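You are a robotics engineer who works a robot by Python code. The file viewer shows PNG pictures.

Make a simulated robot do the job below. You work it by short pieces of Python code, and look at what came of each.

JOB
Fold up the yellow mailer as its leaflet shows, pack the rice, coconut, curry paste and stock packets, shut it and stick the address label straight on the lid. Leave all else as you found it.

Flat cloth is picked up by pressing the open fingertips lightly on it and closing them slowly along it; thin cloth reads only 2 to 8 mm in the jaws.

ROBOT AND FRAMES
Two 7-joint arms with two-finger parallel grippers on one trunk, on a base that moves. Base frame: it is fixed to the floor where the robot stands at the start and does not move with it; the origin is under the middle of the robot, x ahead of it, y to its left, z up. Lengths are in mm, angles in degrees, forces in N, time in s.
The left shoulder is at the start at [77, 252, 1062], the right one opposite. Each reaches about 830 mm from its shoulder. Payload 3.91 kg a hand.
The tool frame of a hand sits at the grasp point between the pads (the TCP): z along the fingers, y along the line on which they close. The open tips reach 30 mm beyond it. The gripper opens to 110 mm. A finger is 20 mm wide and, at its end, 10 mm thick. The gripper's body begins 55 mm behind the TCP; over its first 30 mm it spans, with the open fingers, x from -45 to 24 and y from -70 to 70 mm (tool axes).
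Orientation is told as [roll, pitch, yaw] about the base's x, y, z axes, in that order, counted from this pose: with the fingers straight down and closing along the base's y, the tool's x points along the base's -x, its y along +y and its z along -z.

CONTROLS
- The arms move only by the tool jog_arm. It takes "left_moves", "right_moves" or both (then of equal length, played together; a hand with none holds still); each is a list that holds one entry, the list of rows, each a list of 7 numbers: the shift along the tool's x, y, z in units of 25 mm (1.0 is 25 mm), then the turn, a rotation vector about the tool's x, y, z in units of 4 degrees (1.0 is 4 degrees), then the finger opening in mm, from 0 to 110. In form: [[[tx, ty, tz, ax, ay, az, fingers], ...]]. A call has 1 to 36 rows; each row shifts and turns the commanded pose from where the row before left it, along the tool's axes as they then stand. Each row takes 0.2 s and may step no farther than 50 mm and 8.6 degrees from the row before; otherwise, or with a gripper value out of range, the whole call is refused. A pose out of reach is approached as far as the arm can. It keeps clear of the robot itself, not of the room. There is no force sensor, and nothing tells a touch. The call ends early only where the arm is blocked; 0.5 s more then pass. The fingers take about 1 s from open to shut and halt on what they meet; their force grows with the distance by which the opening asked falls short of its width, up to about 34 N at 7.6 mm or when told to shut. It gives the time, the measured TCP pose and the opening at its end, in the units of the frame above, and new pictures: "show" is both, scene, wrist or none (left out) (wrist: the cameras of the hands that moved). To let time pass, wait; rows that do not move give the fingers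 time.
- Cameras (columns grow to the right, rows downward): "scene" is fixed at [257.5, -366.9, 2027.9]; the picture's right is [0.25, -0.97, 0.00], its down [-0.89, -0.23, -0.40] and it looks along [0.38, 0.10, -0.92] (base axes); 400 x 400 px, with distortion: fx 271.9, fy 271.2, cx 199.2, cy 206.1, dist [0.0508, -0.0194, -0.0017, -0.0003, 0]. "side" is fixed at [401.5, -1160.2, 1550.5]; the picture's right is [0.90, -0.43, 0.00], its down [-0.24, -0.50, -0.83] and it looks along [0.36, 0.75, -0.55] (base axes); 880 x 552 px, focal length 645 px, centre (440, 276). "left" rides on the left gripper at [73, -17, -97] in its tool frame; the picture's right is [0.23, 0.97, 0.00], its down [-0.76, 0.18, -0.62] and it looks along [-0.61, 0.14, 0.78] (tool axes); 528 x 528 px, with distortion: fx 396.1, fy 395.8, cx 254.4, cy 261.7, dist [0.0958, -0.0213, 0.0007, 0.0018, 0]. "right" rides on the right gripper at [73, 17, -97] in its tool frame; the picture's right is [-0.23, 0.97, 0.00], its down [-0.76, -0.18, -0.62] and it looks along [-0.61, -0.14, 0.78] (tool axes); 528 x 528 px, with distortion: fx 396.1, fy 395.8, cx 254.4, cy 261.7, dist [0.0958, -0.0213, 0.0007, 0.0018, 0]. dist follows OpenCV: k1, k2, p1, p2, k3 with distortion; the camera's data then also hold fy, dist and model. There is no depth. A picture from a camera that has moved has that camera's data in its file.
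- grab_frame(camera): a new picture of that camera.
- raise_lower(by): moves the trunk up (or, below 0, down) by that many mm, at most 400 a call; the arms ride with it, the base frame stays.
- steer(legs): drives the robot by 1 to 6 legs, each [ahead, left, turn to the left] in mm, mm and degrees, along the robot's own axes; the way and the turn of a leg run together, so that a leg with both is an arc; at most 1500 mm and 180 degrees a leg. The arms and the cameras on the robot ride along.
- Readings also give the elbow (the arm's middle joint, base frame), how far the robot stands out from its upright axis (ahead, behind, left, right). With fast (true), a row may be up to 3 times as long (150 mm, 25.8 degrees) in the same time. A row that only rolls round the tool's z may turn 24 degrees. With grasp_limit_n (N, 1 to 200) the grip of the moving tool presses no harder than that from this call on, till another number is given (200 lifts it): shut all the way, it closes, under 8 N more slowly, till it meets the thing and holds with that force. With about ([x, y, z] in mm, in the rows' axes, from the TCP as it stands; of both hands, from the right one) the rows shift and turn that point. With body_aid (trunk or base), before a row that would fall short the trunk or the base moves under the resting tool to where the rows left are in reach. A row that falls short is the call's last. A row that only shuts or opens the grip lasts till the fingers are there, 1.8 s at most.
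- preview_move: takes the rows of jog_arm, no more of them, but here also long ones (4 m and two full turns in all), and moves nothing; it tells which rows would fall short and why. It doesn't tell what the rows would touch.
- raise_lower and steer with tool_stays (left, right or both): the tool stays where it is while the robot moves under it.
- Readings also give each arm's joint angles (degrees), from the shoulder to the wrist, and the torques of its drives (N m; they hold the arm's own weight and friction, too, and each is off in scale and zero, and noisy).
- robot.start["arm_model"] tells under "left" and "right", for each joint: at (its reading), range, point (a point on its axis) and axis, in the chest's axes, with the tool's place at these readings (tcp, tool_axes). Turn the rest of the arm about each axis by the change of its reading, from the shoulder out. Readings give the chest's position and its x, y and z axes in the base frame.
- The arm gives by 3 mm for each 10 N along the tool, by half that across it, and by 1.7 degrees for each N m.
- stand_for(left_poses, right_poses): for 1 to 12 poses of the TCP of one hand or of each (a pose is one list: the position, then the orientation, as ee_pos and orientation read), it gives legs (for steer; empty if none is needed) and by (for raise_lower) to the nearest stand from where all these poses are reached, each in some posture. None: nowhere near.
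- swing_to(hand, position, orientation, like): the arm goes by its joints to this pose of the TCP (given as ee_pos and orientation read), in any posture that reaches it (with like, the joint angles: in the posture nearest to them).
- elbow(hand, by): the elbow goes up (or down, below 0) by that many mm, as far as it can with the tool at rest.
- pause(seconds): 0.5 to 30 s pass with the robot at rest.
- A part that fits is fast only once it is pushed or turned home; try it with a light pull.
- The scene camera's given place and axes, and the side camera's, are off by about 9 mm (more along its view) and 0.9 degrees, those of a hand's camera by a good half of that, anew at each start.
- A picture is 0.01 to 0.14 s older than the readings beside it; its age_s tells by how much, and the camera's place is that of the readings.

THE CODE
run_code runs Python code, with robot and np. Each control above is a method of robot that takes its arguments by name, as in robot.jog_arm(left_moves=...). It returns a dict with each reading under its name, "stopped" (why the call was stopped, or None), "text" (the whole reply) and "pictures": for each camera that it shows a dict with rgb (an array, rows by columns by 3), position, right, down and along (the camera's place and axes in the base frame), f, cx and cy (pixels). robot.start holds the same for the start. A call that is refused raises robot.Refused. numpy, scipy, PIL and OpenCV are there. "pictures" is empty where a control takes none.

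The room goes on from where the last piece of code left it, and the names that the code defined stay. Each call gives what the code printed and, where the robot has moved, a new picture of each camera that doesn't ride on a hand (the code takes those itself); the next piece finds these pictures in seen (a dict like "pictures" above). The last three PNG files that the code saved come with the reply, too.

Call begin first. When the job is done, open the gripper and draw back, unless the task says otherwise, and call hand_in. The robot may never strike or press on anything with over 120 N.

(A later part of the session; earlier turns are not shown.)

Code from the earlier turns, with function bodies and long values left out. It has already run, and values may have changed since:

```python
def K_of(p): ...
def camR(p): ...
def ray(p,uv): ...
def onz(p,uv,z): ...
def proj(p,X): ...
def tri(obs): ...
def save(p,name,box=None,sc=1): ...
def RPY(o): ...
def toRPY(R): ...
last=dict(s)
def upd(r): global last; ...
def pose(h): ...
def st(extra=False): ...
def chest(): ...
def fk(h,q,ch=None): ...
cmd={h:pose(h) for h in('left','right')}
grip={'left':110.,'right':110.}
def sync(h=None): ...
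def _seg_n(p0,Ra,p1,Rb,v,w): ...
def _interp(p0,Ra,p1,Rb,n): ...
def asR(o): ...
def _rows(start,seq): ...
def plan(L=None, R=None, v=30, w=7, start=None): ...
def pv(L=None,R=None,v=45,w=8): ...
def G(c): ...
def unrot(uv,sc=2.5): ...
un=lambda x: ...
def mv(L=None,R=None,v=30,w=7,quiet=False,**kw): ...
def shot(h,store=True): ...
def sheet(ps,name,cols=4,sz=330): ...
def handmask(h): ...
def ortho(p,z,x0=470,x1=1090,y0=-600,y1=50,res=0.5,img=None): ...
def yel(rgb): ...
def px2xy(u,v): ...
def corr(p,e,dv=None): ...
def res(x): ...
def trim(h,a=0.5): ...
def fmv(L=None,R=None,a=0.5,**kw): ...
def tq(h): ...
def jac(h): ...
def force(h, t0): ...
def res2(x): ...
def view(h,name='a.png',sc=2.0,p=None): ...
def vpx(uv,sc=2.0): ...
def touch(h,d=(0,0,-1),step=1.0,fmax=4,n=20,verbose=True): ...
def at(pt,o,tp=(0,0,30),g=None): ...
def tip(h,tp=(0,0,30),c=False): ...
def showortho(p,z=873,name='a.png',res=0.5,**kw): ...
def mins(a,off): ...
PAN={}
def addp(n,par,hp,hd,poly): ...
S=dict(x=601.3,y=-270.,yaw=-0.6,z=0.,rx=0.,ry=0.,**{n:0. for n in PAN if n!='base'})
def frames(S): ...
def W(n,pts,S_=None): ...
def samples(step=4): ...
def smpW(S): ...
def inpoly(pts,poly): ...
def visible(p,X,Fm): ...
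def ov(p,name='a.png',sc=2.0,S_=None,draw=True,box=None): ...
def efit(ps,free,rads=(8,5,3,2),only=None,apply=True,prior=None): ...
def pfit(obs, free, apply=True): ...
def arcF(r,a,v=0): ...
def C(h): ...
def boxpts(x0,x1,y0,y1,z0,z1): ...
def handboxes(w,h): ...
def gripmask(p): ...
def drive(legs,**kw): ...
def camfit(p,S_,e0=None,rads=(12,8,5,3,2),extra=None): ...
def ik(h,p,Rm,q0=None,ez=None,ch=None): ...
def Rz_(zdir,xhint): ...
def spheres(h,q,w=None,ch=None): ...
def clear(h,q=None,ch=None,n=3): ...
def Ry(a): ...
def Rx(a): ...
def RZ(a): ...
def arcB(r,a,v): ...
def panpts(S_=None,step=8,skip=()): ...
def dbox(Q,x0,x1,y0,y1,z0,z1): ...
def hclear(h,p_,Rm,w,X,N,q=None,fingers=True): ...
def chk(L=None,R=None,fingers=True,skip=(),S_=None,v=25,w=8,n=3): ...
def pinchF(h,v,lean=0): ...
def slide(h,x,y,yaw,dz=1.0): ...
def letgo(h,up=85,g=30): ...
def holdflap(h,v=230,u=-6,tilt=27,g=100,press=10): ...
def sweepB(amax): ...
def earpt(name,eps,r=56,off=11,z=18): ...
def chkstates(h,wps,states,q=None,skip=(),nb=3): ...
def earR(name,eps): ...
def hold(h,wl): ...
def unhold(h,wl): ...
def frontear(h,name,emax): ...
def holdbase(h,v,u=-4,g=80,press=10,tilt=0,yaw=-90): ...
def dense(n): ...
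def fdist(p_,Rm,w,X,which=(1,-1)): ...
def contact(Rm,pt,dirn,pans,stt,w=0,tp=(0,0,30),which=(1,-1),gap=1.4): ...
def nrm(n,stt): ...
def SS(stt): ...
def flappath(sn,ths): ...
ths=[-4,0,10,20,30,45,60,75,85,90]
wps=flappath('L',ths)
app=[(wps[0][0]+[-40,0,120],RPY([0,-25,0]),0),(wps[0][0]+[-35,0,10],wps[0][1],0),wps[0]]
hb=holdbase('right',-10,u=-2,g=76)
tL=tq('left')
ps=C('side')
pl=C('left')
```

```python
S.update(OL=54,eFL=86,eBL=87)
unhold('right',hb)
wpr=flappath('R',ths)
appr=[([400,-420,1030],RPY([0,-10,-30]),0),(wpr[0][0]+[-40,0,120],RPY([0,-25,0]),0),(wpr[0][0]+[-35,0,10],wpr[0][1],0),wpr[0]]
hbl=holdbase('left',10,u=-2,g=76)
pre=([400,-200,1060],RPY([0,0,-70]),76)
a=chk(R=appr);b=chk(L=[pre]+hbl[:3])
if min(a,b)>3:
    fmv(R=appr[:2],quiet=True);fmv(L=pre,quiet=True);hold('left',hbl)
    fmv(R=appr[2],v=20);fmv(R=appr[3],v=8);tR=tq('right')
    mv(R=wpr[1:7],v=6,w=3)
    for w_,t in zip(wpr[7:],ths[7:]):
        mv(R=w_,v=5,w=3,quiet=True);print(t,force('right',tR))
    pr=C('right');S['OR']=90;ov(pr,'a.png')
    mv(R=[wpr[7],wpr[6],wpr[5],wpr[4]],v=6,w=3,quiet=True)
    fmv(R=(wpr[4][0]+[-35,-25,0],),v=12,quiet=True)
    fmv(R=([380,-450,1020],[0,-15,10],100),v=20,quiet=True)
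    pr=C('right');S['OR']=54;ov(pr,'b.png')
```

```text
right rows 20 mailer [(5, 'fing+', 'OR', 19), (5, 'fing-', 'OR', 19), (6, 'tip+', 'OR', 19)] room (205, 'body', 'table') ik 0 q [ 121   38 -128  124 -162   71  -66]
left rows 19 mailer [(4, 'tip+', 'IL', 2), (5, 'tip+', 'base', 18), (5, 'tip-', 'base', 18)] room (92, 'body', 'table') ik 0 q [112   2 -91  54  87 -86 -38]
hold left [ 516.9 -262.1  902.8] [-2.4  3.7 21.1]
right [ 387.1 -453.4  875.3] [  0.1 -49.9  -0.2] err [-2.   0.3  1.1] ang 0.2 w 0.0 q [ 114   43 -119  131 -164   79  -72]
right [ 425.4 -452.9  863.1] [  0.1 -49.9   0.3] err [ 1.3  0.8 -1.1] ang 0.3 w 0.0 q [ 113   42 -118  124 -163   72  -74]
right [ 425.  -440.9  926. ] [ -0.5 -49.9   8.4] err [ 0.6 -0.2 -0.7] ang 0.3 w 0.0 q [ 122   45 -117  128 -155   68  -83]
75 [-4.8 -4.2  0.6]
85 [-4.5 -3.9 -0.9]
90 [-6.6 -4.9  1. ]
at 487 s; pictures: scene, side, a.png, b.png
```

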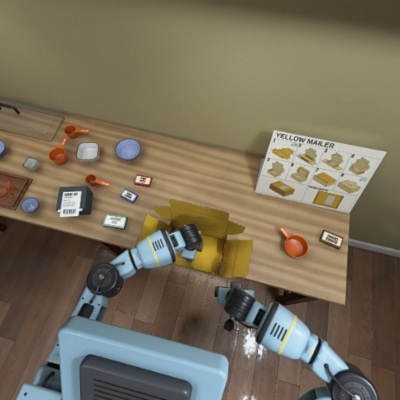

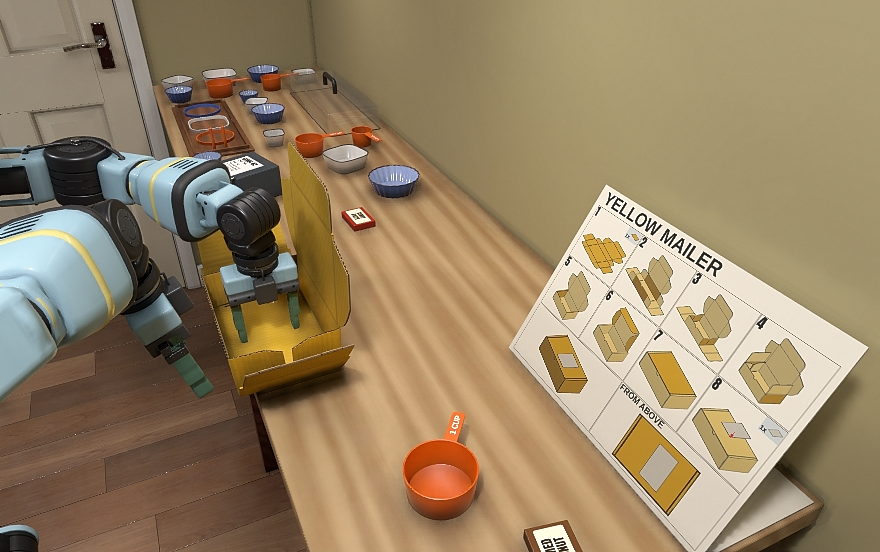

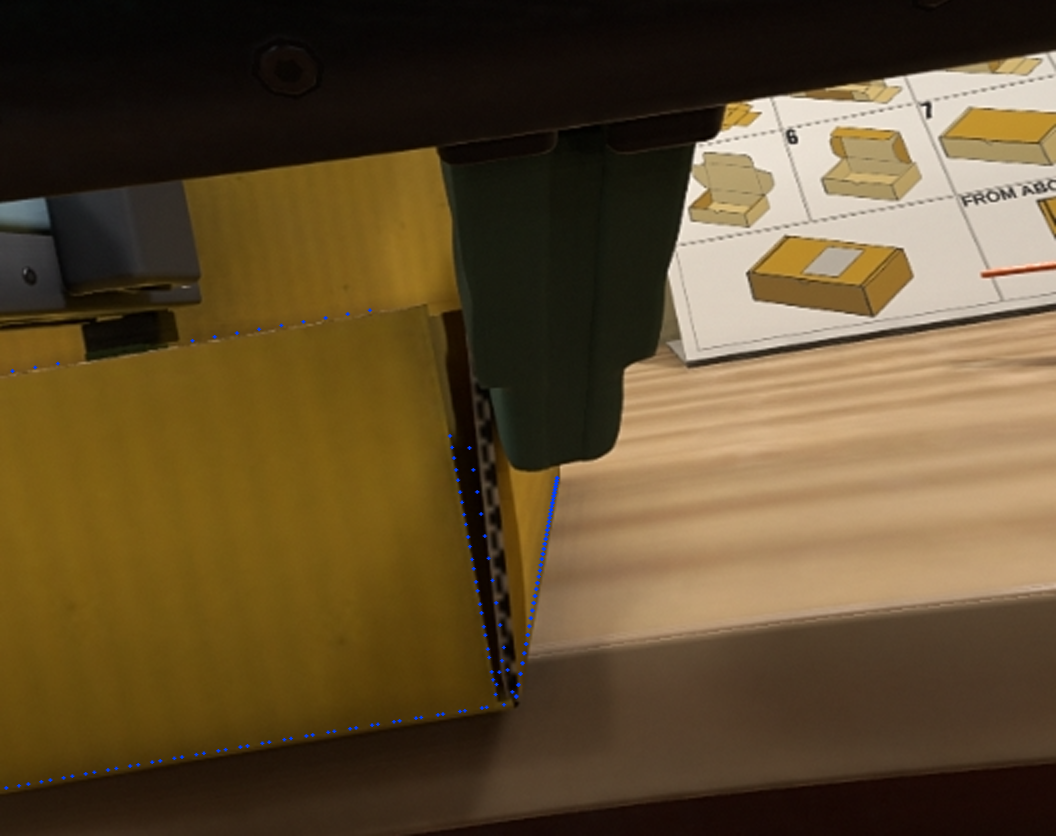

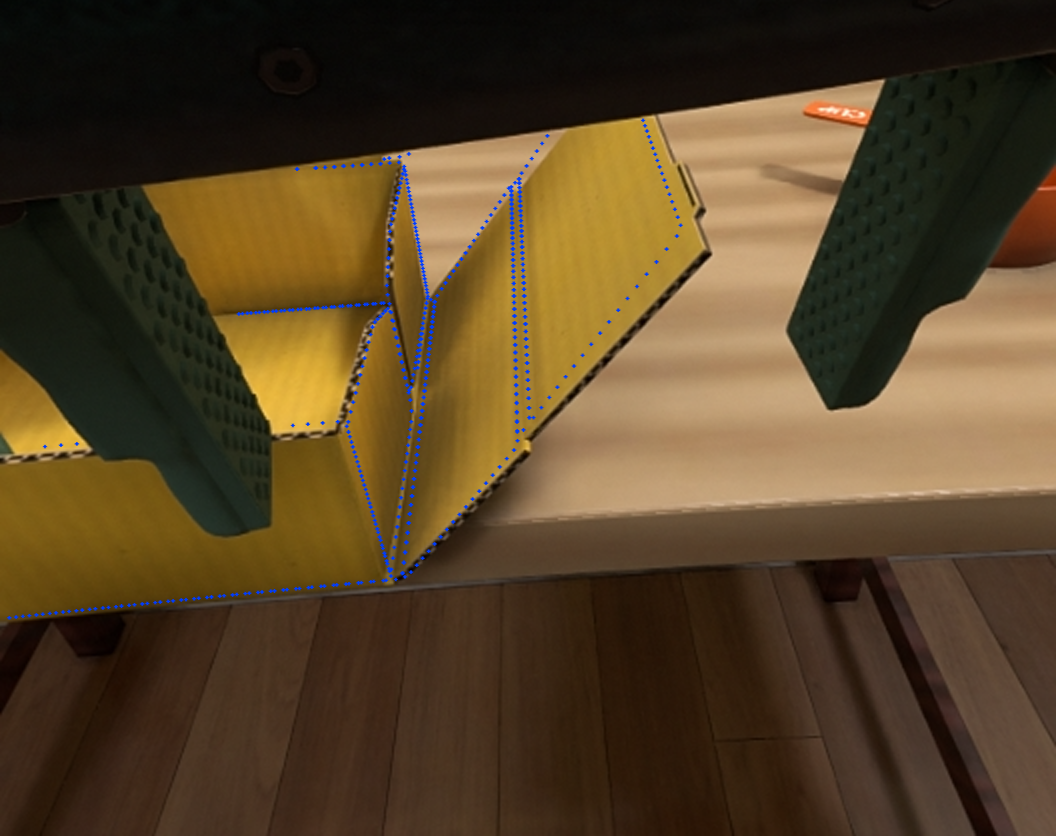

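```python
ps=C('side');pc=C('scene');pl=C('left');S.update(OR=51,F=86)
efit([pr,ps,pl],['x','y','yaw','F','B','OR','IR','OL','eFR','eBR'],rads=(10,6,4,2));ov(pr,'a.png')
def rollR(sn,tau): 
    sv=1 if sn=='L' else -1
    return RZ(S['yaw'])@Rx(-sv*tau)@RPY([0,0,0])
def rollpose(sn,O,phi,tau,d,w=None,u=-4,gapA=0.0):
    sv=1 if sn=='L' else -1;stt={'O'+sn:O,'S'+sn:phi/2,'I'+sn:phi/2};S2=SS(stt);Rm=rollR(sn,tau)
    # finger B is on the tool side -sv (tool y = base y)
    ptB=W('I'+sn,[u,sv*(202.7+d)],S2);nI=nrm('I'+sn,stt)
    edge=0.0 if O+phi>=180-tau else 10.
    tpB=(0,-sv*(30+edge),30)
    XI=W('I'+sn,dense('I'+sn),S2);XI=XI[abs(XI[:,0]-ptB[0])<14]
    pB=ptB+nI*1.4-Rm@np.array(tpB,float)
    for i in range(30):
        g=fdist(pB,Rm,60,XI,(-sv,))
        if g>1.25: break
        pB=pB+nI*0.5
    padB=pB+Rm@[0,-sv*30,0]
    XO=np.concatenate([W(n+sn,dense(n+sn),S2) for n in 'OS']);XO=XO[abs(XO[:,0]-ptB[0])<14]
    if w is None:
        w=110.
        for i in range(80):
            g=fdist(padB+Rm@[0,sv*w/2,0],Rm,w,XO,(sv,))-1.4-gapA
            if g<0.1 or w<5: break
            w-=g
    p_=padB+Rm@[0,sv*w/2,0]
    tA=(p_+Rm@[0,sv*w/2,30]-frames(S2)['O'+sn][1])@frames(S2)['O'+sn][0]
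    return (p_,Rm,float(np.round(w,1))),stt,(round(abs(tA[1])-123.2,1),round(-tA[2],1))
seqR=[(44,0,58,50,70),(54,0,58,50,70),(70,0,56,50,70),(88,4,54,50,70),(89,20,52,50,70),(89,40,50,50,70),(89,55,47,50,None),(89,70,38,50,None),(89,85,28,50,None),(89,100,17,50,None),(89,115,7,50,None),(89,130,0,51,None),(89,145,0,53,None),(89,158,0,55,None),(89.5,168,0,56,None),(90,175,0,57,None)]
RP_=[rollpose('R',*a) for a in seqR]
for a,r_ in zip(seqR,RP_): print(a,r_[0][0],r_[0][2],r_[2])
chkstates('right',[r_[0] for r_ in RP_],[r_[1] for r_ in RP_],nb=1)
```

```text
{'x': 519.9, 'y': -269.8, 'yaw': -0.3, 'F': 89.4, 'B': 88.0, 'OR': 51.1, 'IR': -4.0, 'OL': 64.7, 'eFR': 87.4, 'eBR': 88.5} n 1282 med 0.50
(44, 0, 58, 50, 70) [ 514.7 -536.8  938. ] 70.0 (np.float64(112.9), np.float64(80.2))
(54, 0, 58, 50, 70) [ 514.8 -519.6  953.4] 70.0 (np.float64(99.5), np.float64(75.6))
(70, 0, 56, 50, 70) [ 514.9 -488.7  972.4] 70.0 (np.float64(82.5), np.float64(66.1))
(88, 4, 54, 50, 70) [ 515.1 -445.9  982.4] 70.0 (np.float64(66.4), np.float64(46.9))
(89, 20, 52, 50, 70) [ 515.2 -429.6  981.8] 70.0 (np.float64(64.7), np.float64(33.4))
(89, 40, 50, 50, 70) [ 515.2 -413.6  975.4] 70.0 (np.float64(57.9), np.float64(19.1))
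(89, 55, 47, 50, None) [ 515.3 -395.5  978. ] 64.2 (np.float64(62.4), np.float64(1.4))
(89, 70, 38, 50, None) [ 515.3 -388.4  973. ] 64.8 (np.float64(57.7), np.float64(1.4))
(89, 85, 28, 50, None) [ 515.4 -381.9  968. ] 62.4 (np.float64(55.1), np.float64(1.4))
(89, 100, 17, 50, None) [ 515.4 -376.1  962.7] 57.9 (np.float64(53.8), np.float64(1.0))
(89, 115, 7, 50, None) [ 515.4 -372.5  955.7] 53.1 (np.float64(51.0), np.float64(1.3))
(89, 130, 0, 51, None) [ 515.4 -371.7  946.4] 47.9 (np.float64(44.8), np.float64(1.9))
(89, 145, 0, 53, None) [ 515.4 -375.7  934.6] 40.0 (np.float64(32.9), np.float64(2.1))
(89, 158, 0, 55, None) [ 515.4 -380.3  925.8] 30.7 (np.float64(24.1), np.float64(2.2))
(89.5, 168, 0, 56, None) [ 515.4 -384.3  920.9] 21.5 (np.float64(19.2), np.float64(1.9))
(90, 175, 0, 57, None) [ 515.3 -387.2  918.1] 14.5 (np.float64(16.4), np.float64(1.4))
{'OR': 44, 'SR': 0, 'IR': 0} [(0, 'fing+', 'IR')] | nonfinger [(64, 'body', 'IR')] [(31, 'body', 'cup')] ik 0 [  88   43  -56   62  -57   81 -171]
{'OR': 54, 'SR': 0, 'IR': 0} [(3, 'tip+', 'IR')] | nonfinger [(65, 'body', 'IR')] [(46, 'body', 'cup')] ik 0 [  89   43  -56   65  -58   79 -168]
{'OR': 70, 'SR': 0, 'IR': 0} [(3, 'tip+', 'IR')] | nonfinger [(66, 'body', 'DR')] [(75, 'body', 'table')] ik 0 [  92   42  -57   69  -60   77 -161]
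{'OR': 88, 'SR': 2, 'IR': 2} [(3, 'tip+', 'IR')] | nonfinger [(45, 'body', 'DR')] [(88, 'body', 'table')] ik 0 [  94   39  -59   73  -63   74 -155]
{'OR': 89, 'SR': 10, 'IR': 10} [(2, 'tip+', 'IR')] | nonfinger [(44, 'body', 'DR')] [(90, 'body', 'table')] ik 0 [  95   37  -61   74  -66   73 -152]
{'OR': 89, 'SR': 20, 'IR': 20} [(1, 'tip+', 'IR')] | nonfinger [(43, 'body', 'DR')] [(87, 'body', 'table')] ik 0 [  96   36  -62   74  -68   72 -150]
{'OR': 89, 'SR': 28, 'IR': 28} [(2, 'tip+', 'IR')] | nonfinger [(43, 'body', 'DR')] [(94, 'body', 'table')] ik 0 [  98   34  -64   75  -71   72 -147]
{'OR': 89, 'SR': 35, 'IR': 35} [(2, 'tip-', 'OR')] | nonfinger [(43, 'body', 'DR')] [(103, 'body', 'table')] ik 0 [ 102   31  -69   75  -76   75 -142]
{'OR': 89, 'SR': 42, 'IR': 42} [(2, 'tip-', 'OR')] | nonfinger [(43, 'body', 'DR')] [(113, 'body', 'table')] ik 0 [ 106   28  -73   74  -82   79 -137]
{'OR': 89, 'SR': 50, 'IR': 50} [(2, 'tip-', 'OR')] | nonfinger [(43, 'body', 'DR')] [(124, 'body', 'table')] ik 0 [ 110   24  -79   72  -87   84 -133]
{'OR': 89, 'SR': 58, 'IR': 58} [(2, 'tip-', 'OR')] | nonfinger [(39, 'fore1.0', 'T')] [(131, 'body', 'table')] ik 0 [ 112   19  -83   69  -91   89 -130]
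{'OR': 89, 'SR': 65, 'IR': 65} [(1, 'fing-', 'SR')] | nonfinger [(37, 'fore1.0', 'T')] [(131, 'body', 'table')] ik 0 [ 113   16  -86   67  -94   92 -129]
{'OR': 89, 'SR': 72, 'IR': 72} [(1, 'fing-', 'OR')] | nonfinger [(37, 'fore1.0', 'T')] [(119, 'body', 'table')] ik 0 [ 112   17  -87   67  -94   91 -129]
{'OR': 89, 'SR': 79, 'IR': 79} [(1, 'fing-', 'OR')] | nonfinger [(35, 'body', 'IR')] [(110, 'body', 'table')] ik 0 [ 112   17  -87   68  -95   90 -129]
{'OR': 90, 'SR': 84, 'IR': 84} [(1, 'fing2-', 'OR')] | nonfinger [(31, 'body', 'SR')] [(106, 'body', 'table')] ik 0 [ 111   18  -87   68  -95   89 -130]
{'OR': 90, 'SR': 88, 'IR': 88} [(1, 'fing-', 'eFR')] | nonfinger [(28, 'body', 'SR')] [(103, 'body', 'table')] ik 0 [ 111   18  -87   68  -95   89 -130]
at 487 s; pictures: a.png
```

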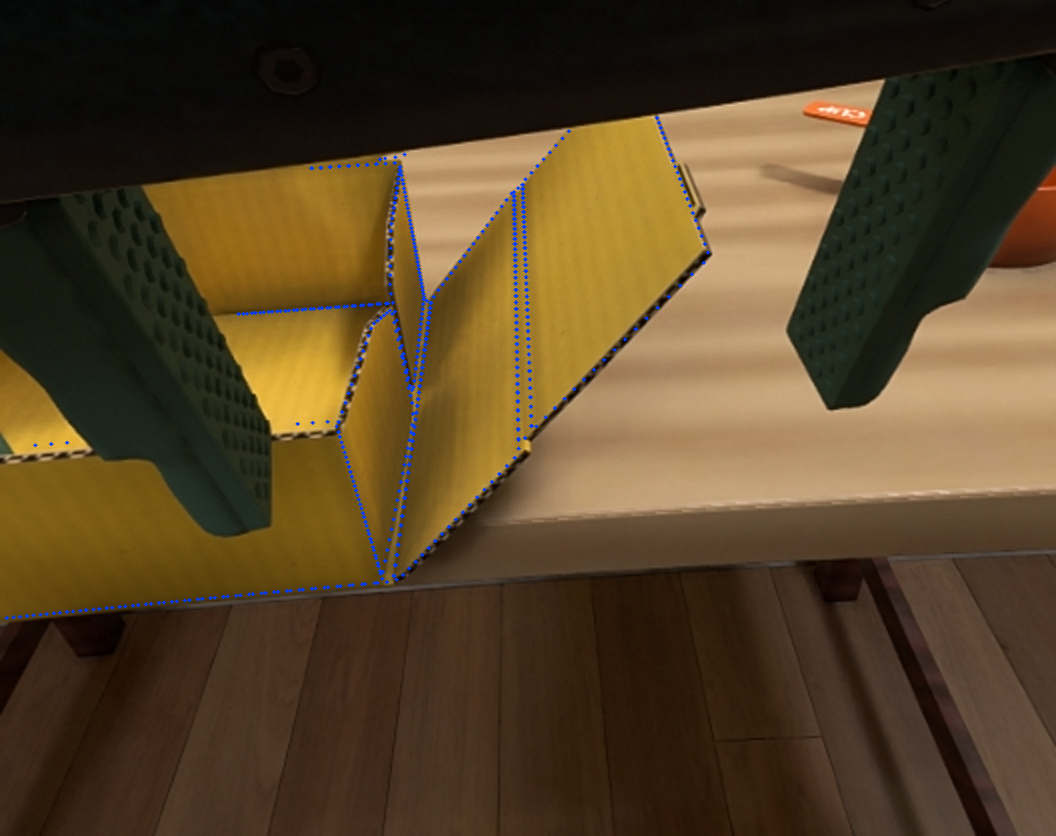

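```python
S.update(OL=54,F=86,IR=0)
unhold('left',hbl)
fmv(L=([400,-230,1070],RPY([0,0,-80])),R=([330,-480,1050],[0,-5,10]),quiet=True)
drive([[110,0,0]])
fmv(L=([440,-190,1080],[0,0,-20],100),R=([440,-400,1080],[0,0,10],100),quiet=True)
pl=C('left');pr=C('right');ps=C('side')
efit([pl,pr],['x','y','yaw','F','B','OR','IR','OL','IL','eFR','eBR','eFL','eBL'],rads=(10,6,4,2));ov(pl,'a.png');ov(pr,'b.png')
```

```text
None [19.8, -273.5, 0.0]
{'x': 519.5, 'y': -270.4, 'yaw': -0.1, 'F': 87.2, 'B': 87.8, 'OR': 51.7, 'IR': -3.8, 'OL': 57.6, 'IL': -6.5, 'eFR': 89.8, 'eBR': 90.7, 'eFL': 87.0, 'eBL': 85.1} n 1225 med 0.49
at 497 s; pictures: scene, side, a.png, b.png
```

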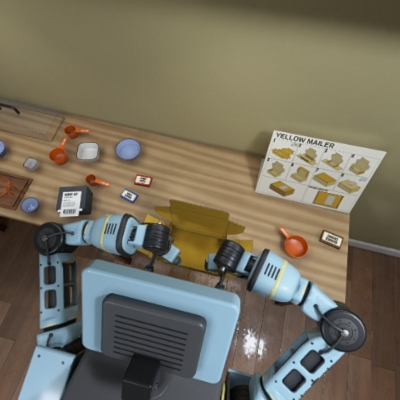

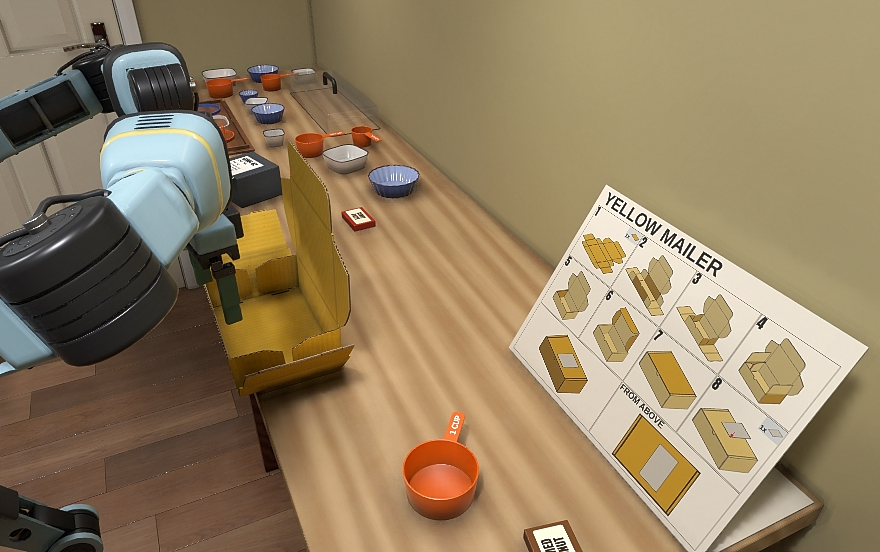

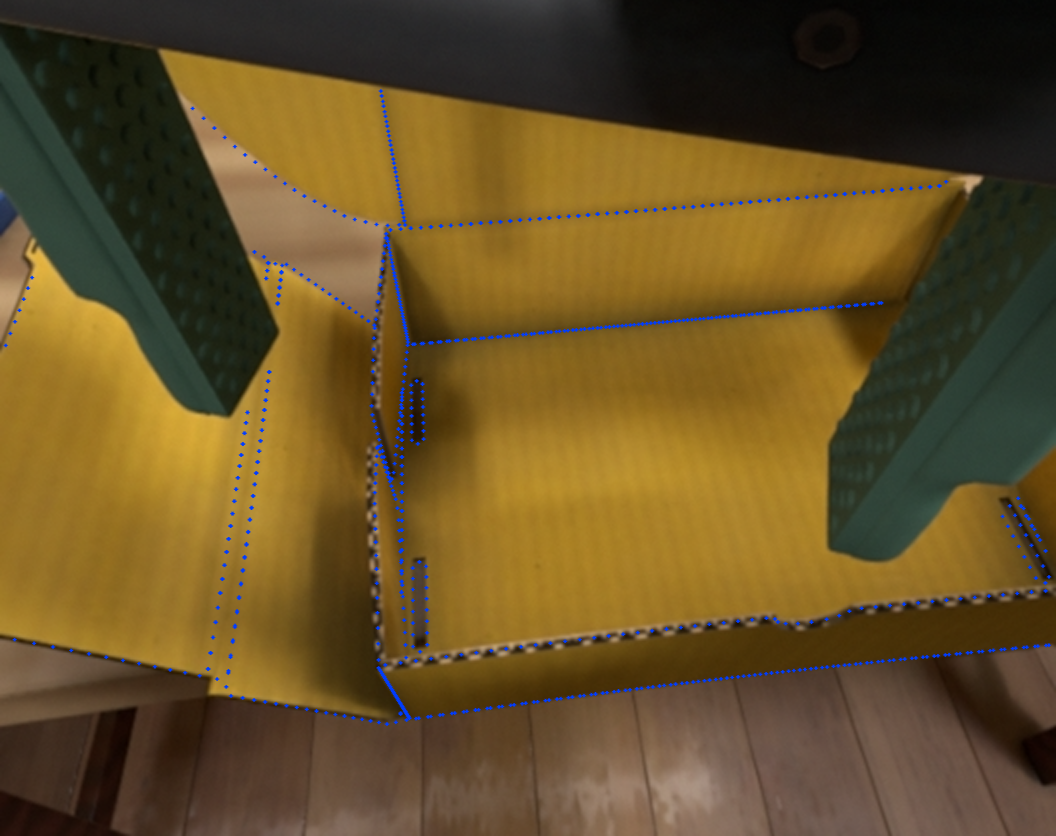

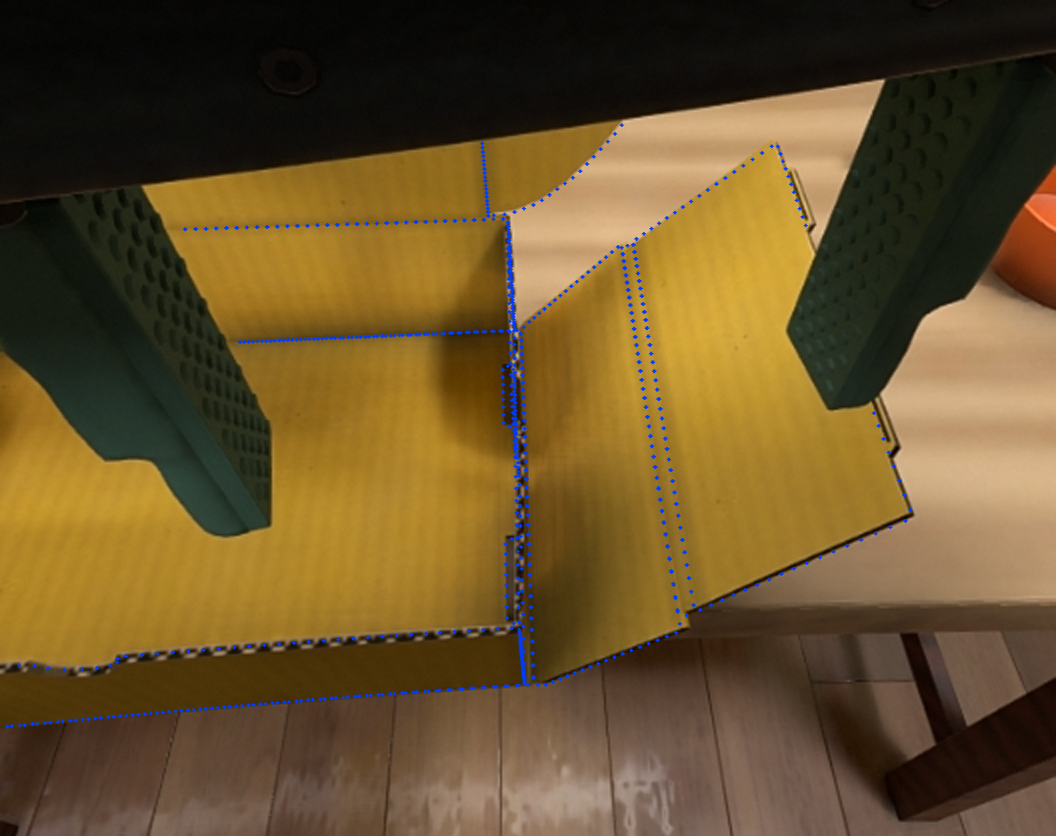

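```python
hbl=holdbase('left',60,u=-2,g=76)
seqR=[(41,0,58,50,70),(54,0,58,50,70),(70,0,56,50,70),(86,4,54,50,70),(88,20,52,50,70),(88,40,50,50,70),(88,55,47,50,65),(88,70,38,50,65),(88.5,85,28,50,62),(88.5,100,17,50,58)]
RP_=[rollpose('R',*a) for a in seqR];wr=[r_[0] for r_ in RP_]
print([r_[2] for r_ in RP_])
appr=[(wr[0][0]+[-60,-45,110],rollR('R',30),70),(wr[0][0]+[-10,-22,25],rollR('R',55),70),wr[0]]
pre=([470,-210,1050],RPY([0,0,-90]),76)
a=chk(R=appr);b=chk(L=[pre]+hbl[:3])
if min(a,b)>3:
    fmv(R=appr[:2],v=25);fmv(L=pre,quiet=True);hold('left',hbl)
    fmv(R=appr[2],v=8);tR=tq('right')
    mv(R=wr[1:4],v=6,w=3);print(force('right',tR))
    pr=C('right');S.update(RP_[3][1]);ov(pr,'a.png')
    mv(R=wr[4:7],v=5,w=3);print(force('right',tR))
    pr=C('right');S.update(RP_[6][1]);ov(pr,'b.png')
```

```text
[(np.float64(117.0), np.float64(82.4)), (np.float64(99.5), np.float64(75.6)), (np.float64(82.5), np.float64(66.1)), (np.float64(68.2), np.float64(49.1)), (np.float64(65.6), np.float64(34.5)), (np.float64(58.8), np.float64(20.2)), (np.float64(62.6), np.float64(2.7)), (np.float64(58.5), np.float64(2.2)), (np.float64(55.8), np.float64(1.3)), (np.float64(54.3), np.float64(1.3))]
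right rows 15 mailer [(24, 'fing+', 'IR', 14), (24, 'tip+', 'IR', 14), (39, 'fing2+', 'IR', 14)] room (26, 'body', 'cup') ik 0 q [  85   64  -70   93  -46   64 -171]
left rows 17 mailer [(5, 'tip+', 'base', 16), (5, 'tip-', 'base', 16), (15, 'body', 'lid', 16)] room (92, 'body', 'table') ik 0 q [109  22 -91  94  84 -87 -18]
right [ 505.2 -565.9  956.1] [54.9 -0.1  0. ] err [ 0.  -1.  -0.7] ang 0.2 w 69.5 q [ 109   70  -93   96  -38   62 -172]
hold left [ 517.9 -210.   902.9] [-1.9  1.4 20.1]
right [ 514.5 -542.1  932.5] [58.1  0.1  0.2] err [-0.7  0.8  0.7] ang 0.3 w 69.5 q [  94   65  -79   93  -41   62 -173]
right [ 515.1 -449.   983.3] [53.7 -0.3 -0.2] err [-0.2  2.1  1.1] ang 0.4 w 69.4 q [ 102   58  -80  103  -53   55 -150]
[-3.  -5.8 -0.2]
right [ 515.5 -399.1  978.6] [46.8  0.  -0.2] err [ 0.1 -0.8  0.2] ang 0.2 w 64.3 q [ 108   51  -86  105  -63   54 -137]
[ -7.5 -11.9   3.5]
at 515 s; pictures: scene, side, a.png, b.png
```

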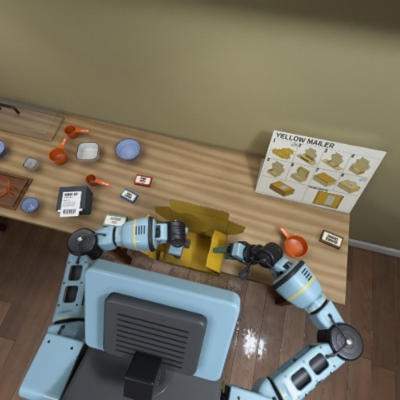

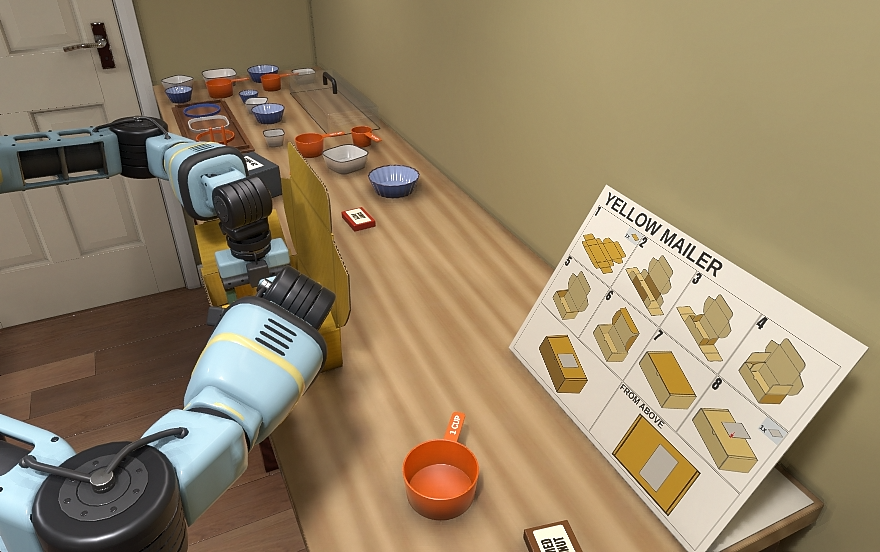

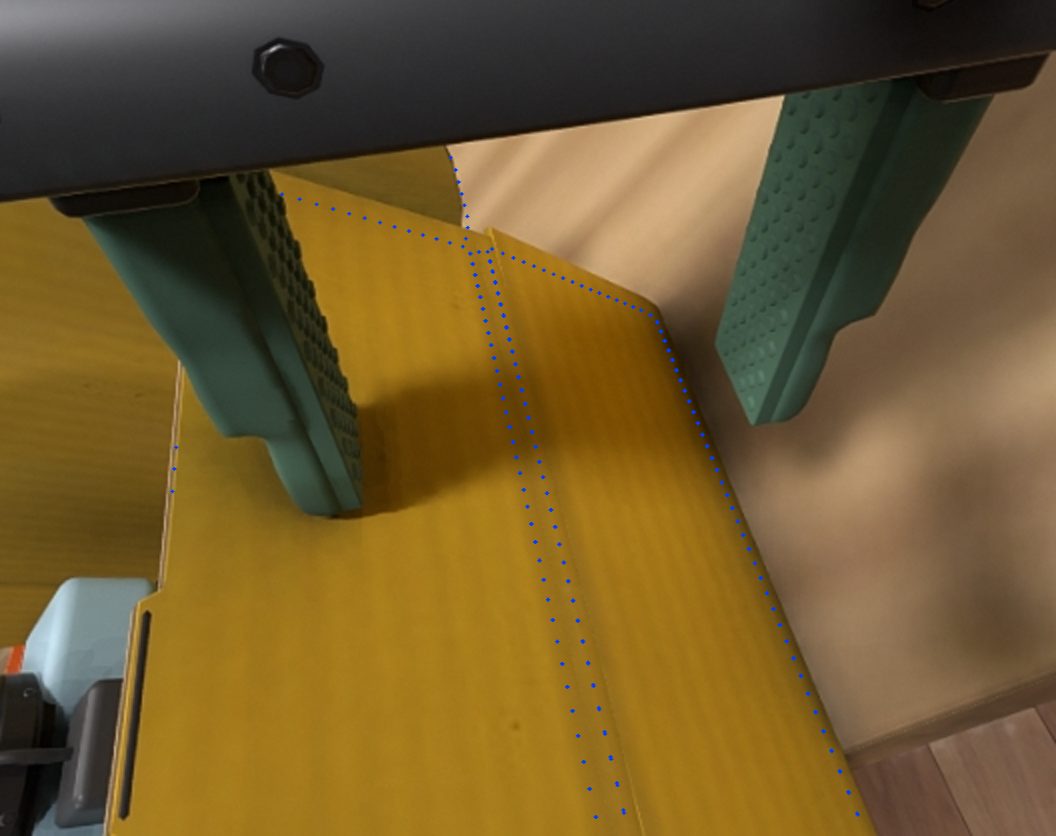

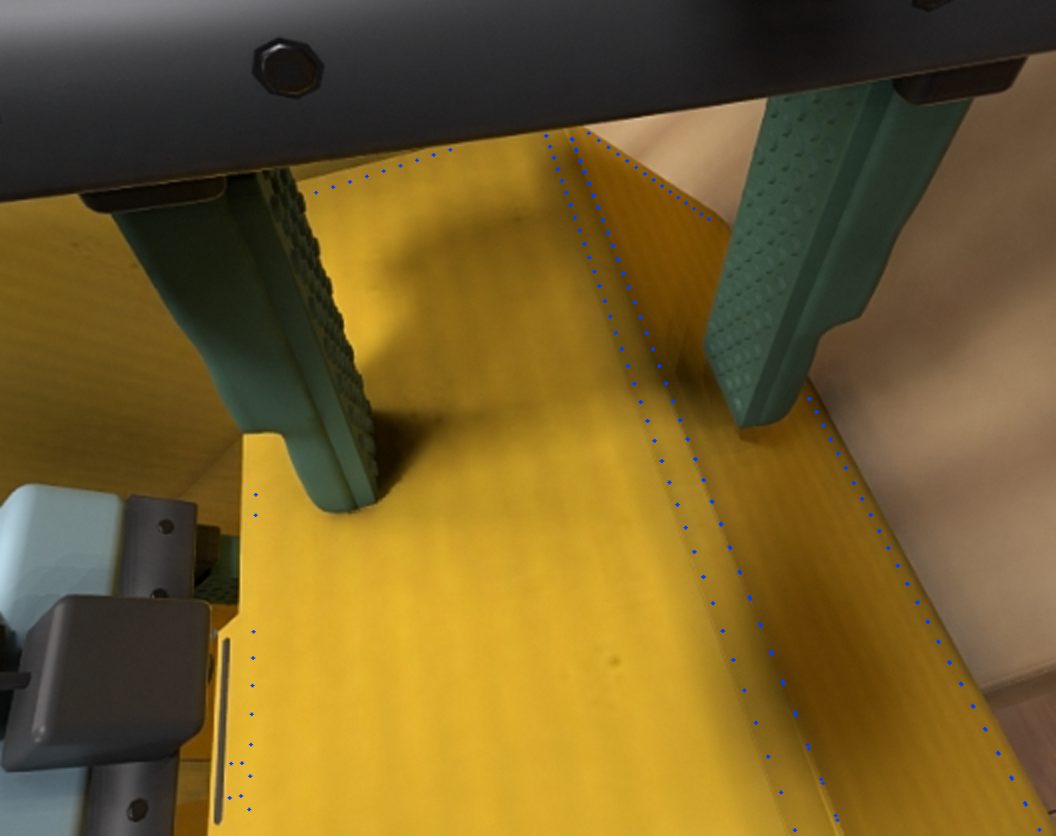

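```python
mv(R=wr[7:],v=5,w=3)
pr=C('right');S.update(RP_[-1][1]);ov(pr,'a.png')
seq2=[(89,108,11,50,55),(89,117,6,50,52),(89,127,1,51,49),(89,134,0,52,46)]
RP2=[rollpose('R',*a) for a in seq2];print([r_[2] for r_ in RP2])
for r_ in RP2: mv(R=[r_[0],None],v=4,w=3,quiet=True)
print(pose('right')[0]-cmd['right'][0],last['right_gripper_width'])
pr=C('right');S.update(RP2[-1][1]);ov(pr,'b.png')
```

```text
right [ 517.5 -377.1  964.6] [16.8 -0.2 -0.2] err [2.1 0.3 1.5] ang 0.3 w 57.6 q [ 122   36  -97  103  -79   70 -115]
[(np.float64(53.1), np.float64(0.8)), (np.float64(50.3), np.float64(0.9)), (np.float64(46.2), np.float64(1.4)), (np.float64(41.1), np.float64(1.4))]
[0.4 0.7 0.5] 46.3
at 521 s; pictures: scene, side, a.png, b.png
```

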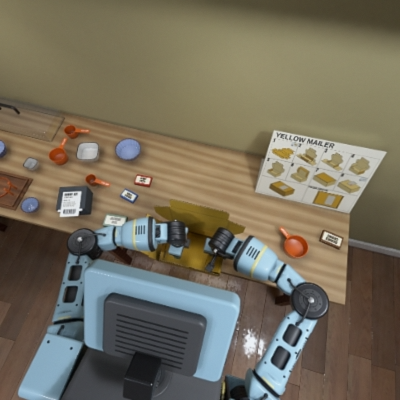

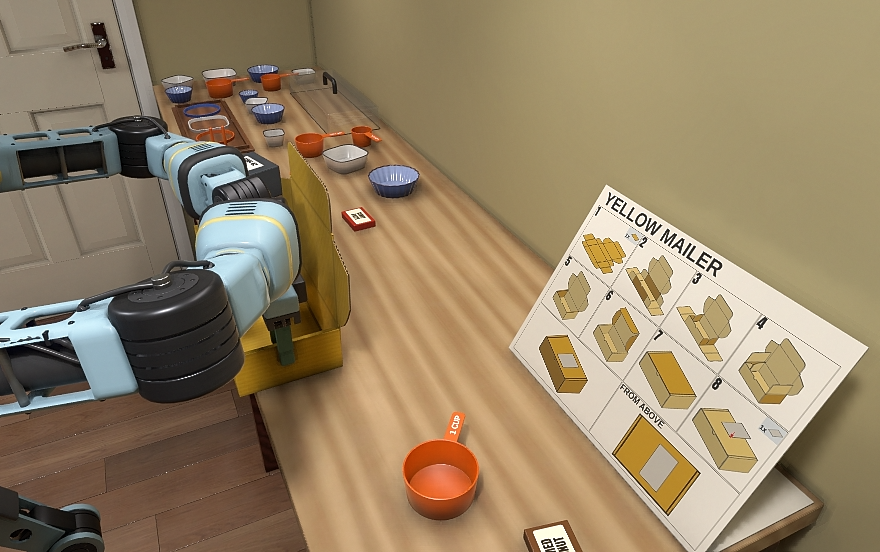

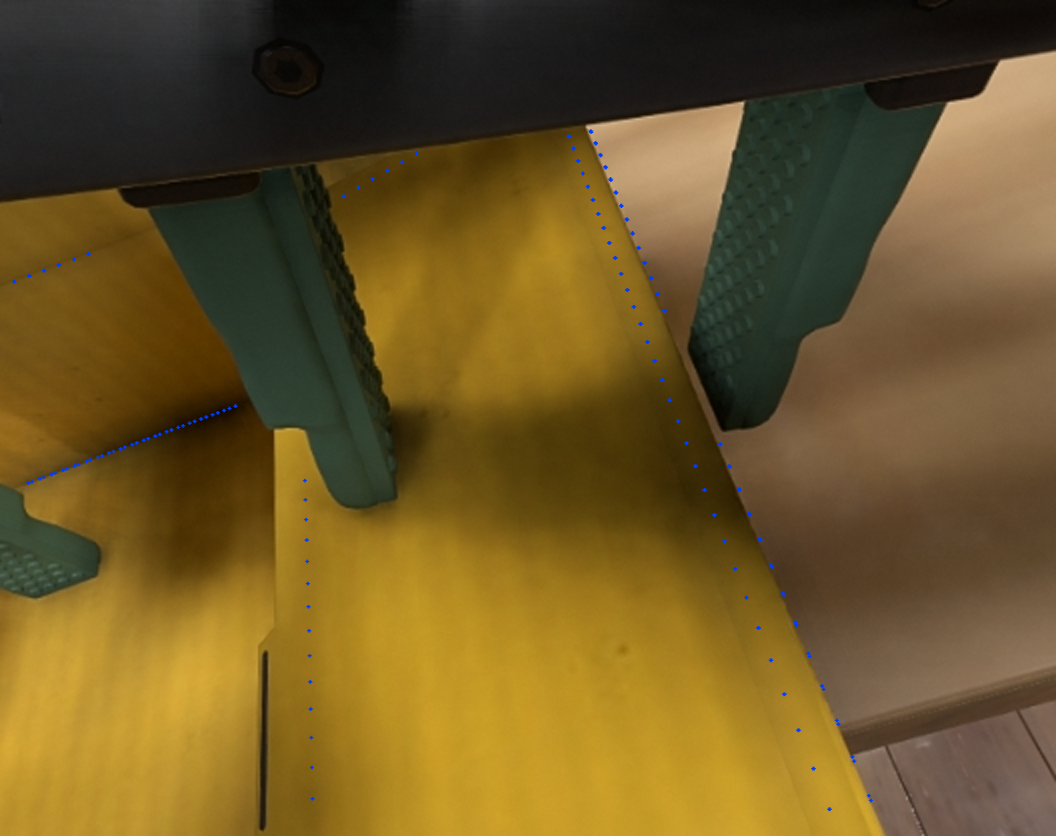

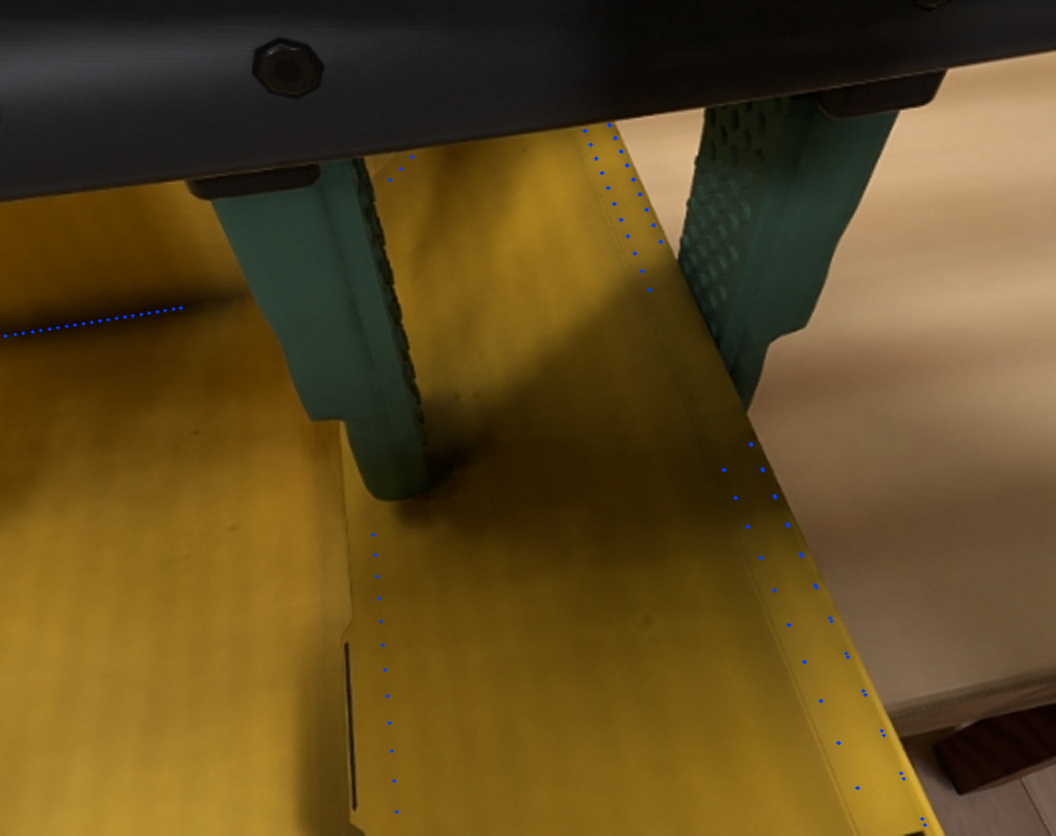

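```python
for n,pn in PAN.items():
    if pn['hp'] is not None: pn['hp'][2]=1.4
pl=C('left');ps=C('side')
efit([pr,ps],['OR','SR','IR'],only=['OR','SR','IR'],rads=(10,6,4,2),apply=False)
seq3=[(89.5,140,0,52,None),(89.5,146,0,53,None),(89.5,152,0,54,None),(89.5,158,0,55,None),(90,163,0,56,None),(90,168,0,56,None),(90,172,0,57,None),(90,176,0,57,None)]
RP3=[rollpose('R',*a) for a in seq3]
print(cmd['right'][0],grip['right'])
for r_ in RP3: print(r_[0][0],r_[0][2],r_[2])
ov(pr,'a.png')
```

```text
{'OR': 89.4, 'SR': 83.1, 'IR': 47.1} n 162 med 0.88
[ 515.4 -372.8  942.8] 46.0
[ 515.4 -374.6  940.5] 45.0 (np.float64(37.4), np.float64(1.7))
[ 515.4 -376.3  935.8] 41.5 (np.float64(32.7), np.float64(1.7))
[ 515.4 -378.3  931.5] 37.5 (np.float64(28.4), np.float64(1.8))
[ 515.4 -380.6  927.5] 33.0 (np.float64(24.4), np.float64(1.8))
[ 515.4 -382.2  924.2] 28.5 (np.float64(21.1), np.float64(1.4))
[ 515.4 -384.5  922.4] 23.8 (np.float64(19.3), np.float64(1.4))
[ 515.4 -386.3  920.3] 20.2 (np.float64(17.2), np.float64(1.4))
[ 515.4 -388.3  919.5] 16.3 (np.float64(16.4), np.float64(1.4))
at 521 s; pictures: a.png
```

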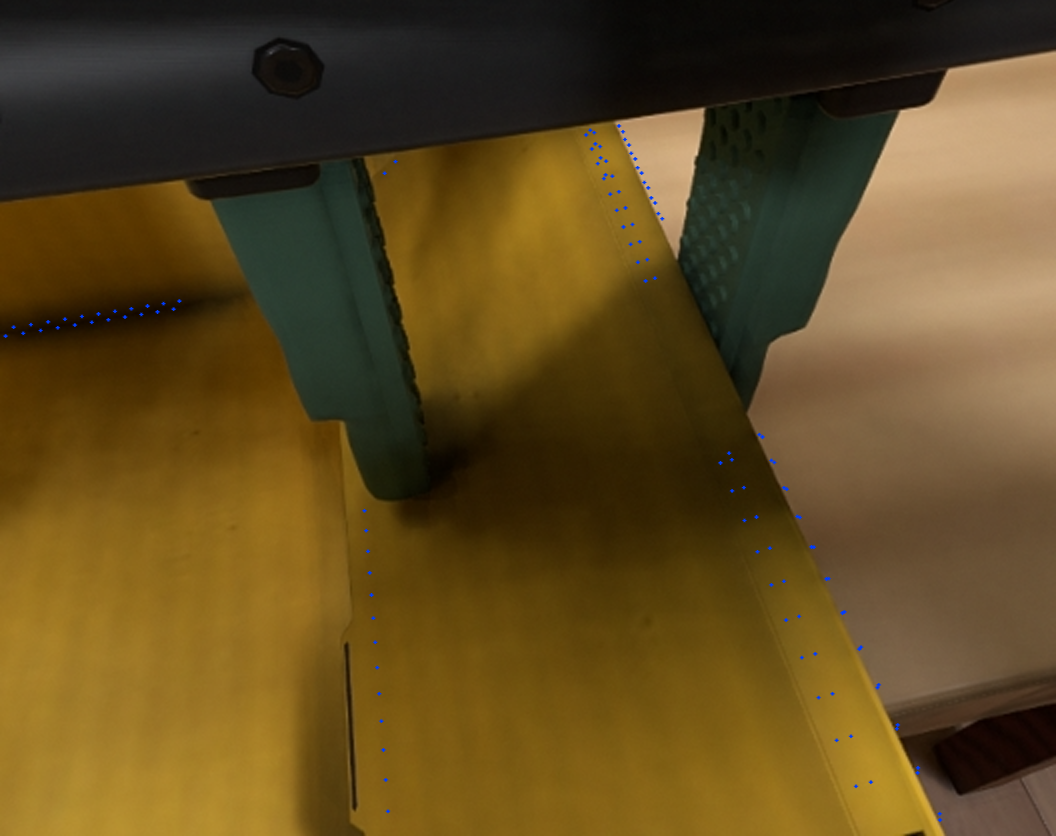

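```python
yA=-395.9
def closepose(w,z,sv=-1): return ([515.4,yA-sv*w/2,z],rollR('R' if sv<0 else 'L',0),w)
for w_,z_ in((43,939),(39.5,934),(36,930),(32.5,927),(29,924.5),(25.5,922.5),(22,921)):
    mv(R=[closepose(w_,z_),None],v=4,quiet=True);print(w_,last['right_gripper_width'],pose('right')[0]-cmd['right'][0])
pr=C('right');S.update(OR=90,SR=85,IR=85);ov(pr,'a.png',draw=False,sc=2.5)
pl=C('left');ov(pl,'b.png',draw=False,sc=2.5)
```

```text
43 41.5 [1.  1.1 0.5]
39.5 39.4 [1.3 0.4 0.7]
36 35.6 [1.2 1.1 2. ]
32.5 33.0 [0.1 1.  0.2]
29 29.2 [-0.8  2.   0.5]
25.5 26.3 [0.7 1.2 2.4]
22 24.8 [0.4 1.5 3.9]
at 526 s; pictures: scene, side, a.png, b.png
```

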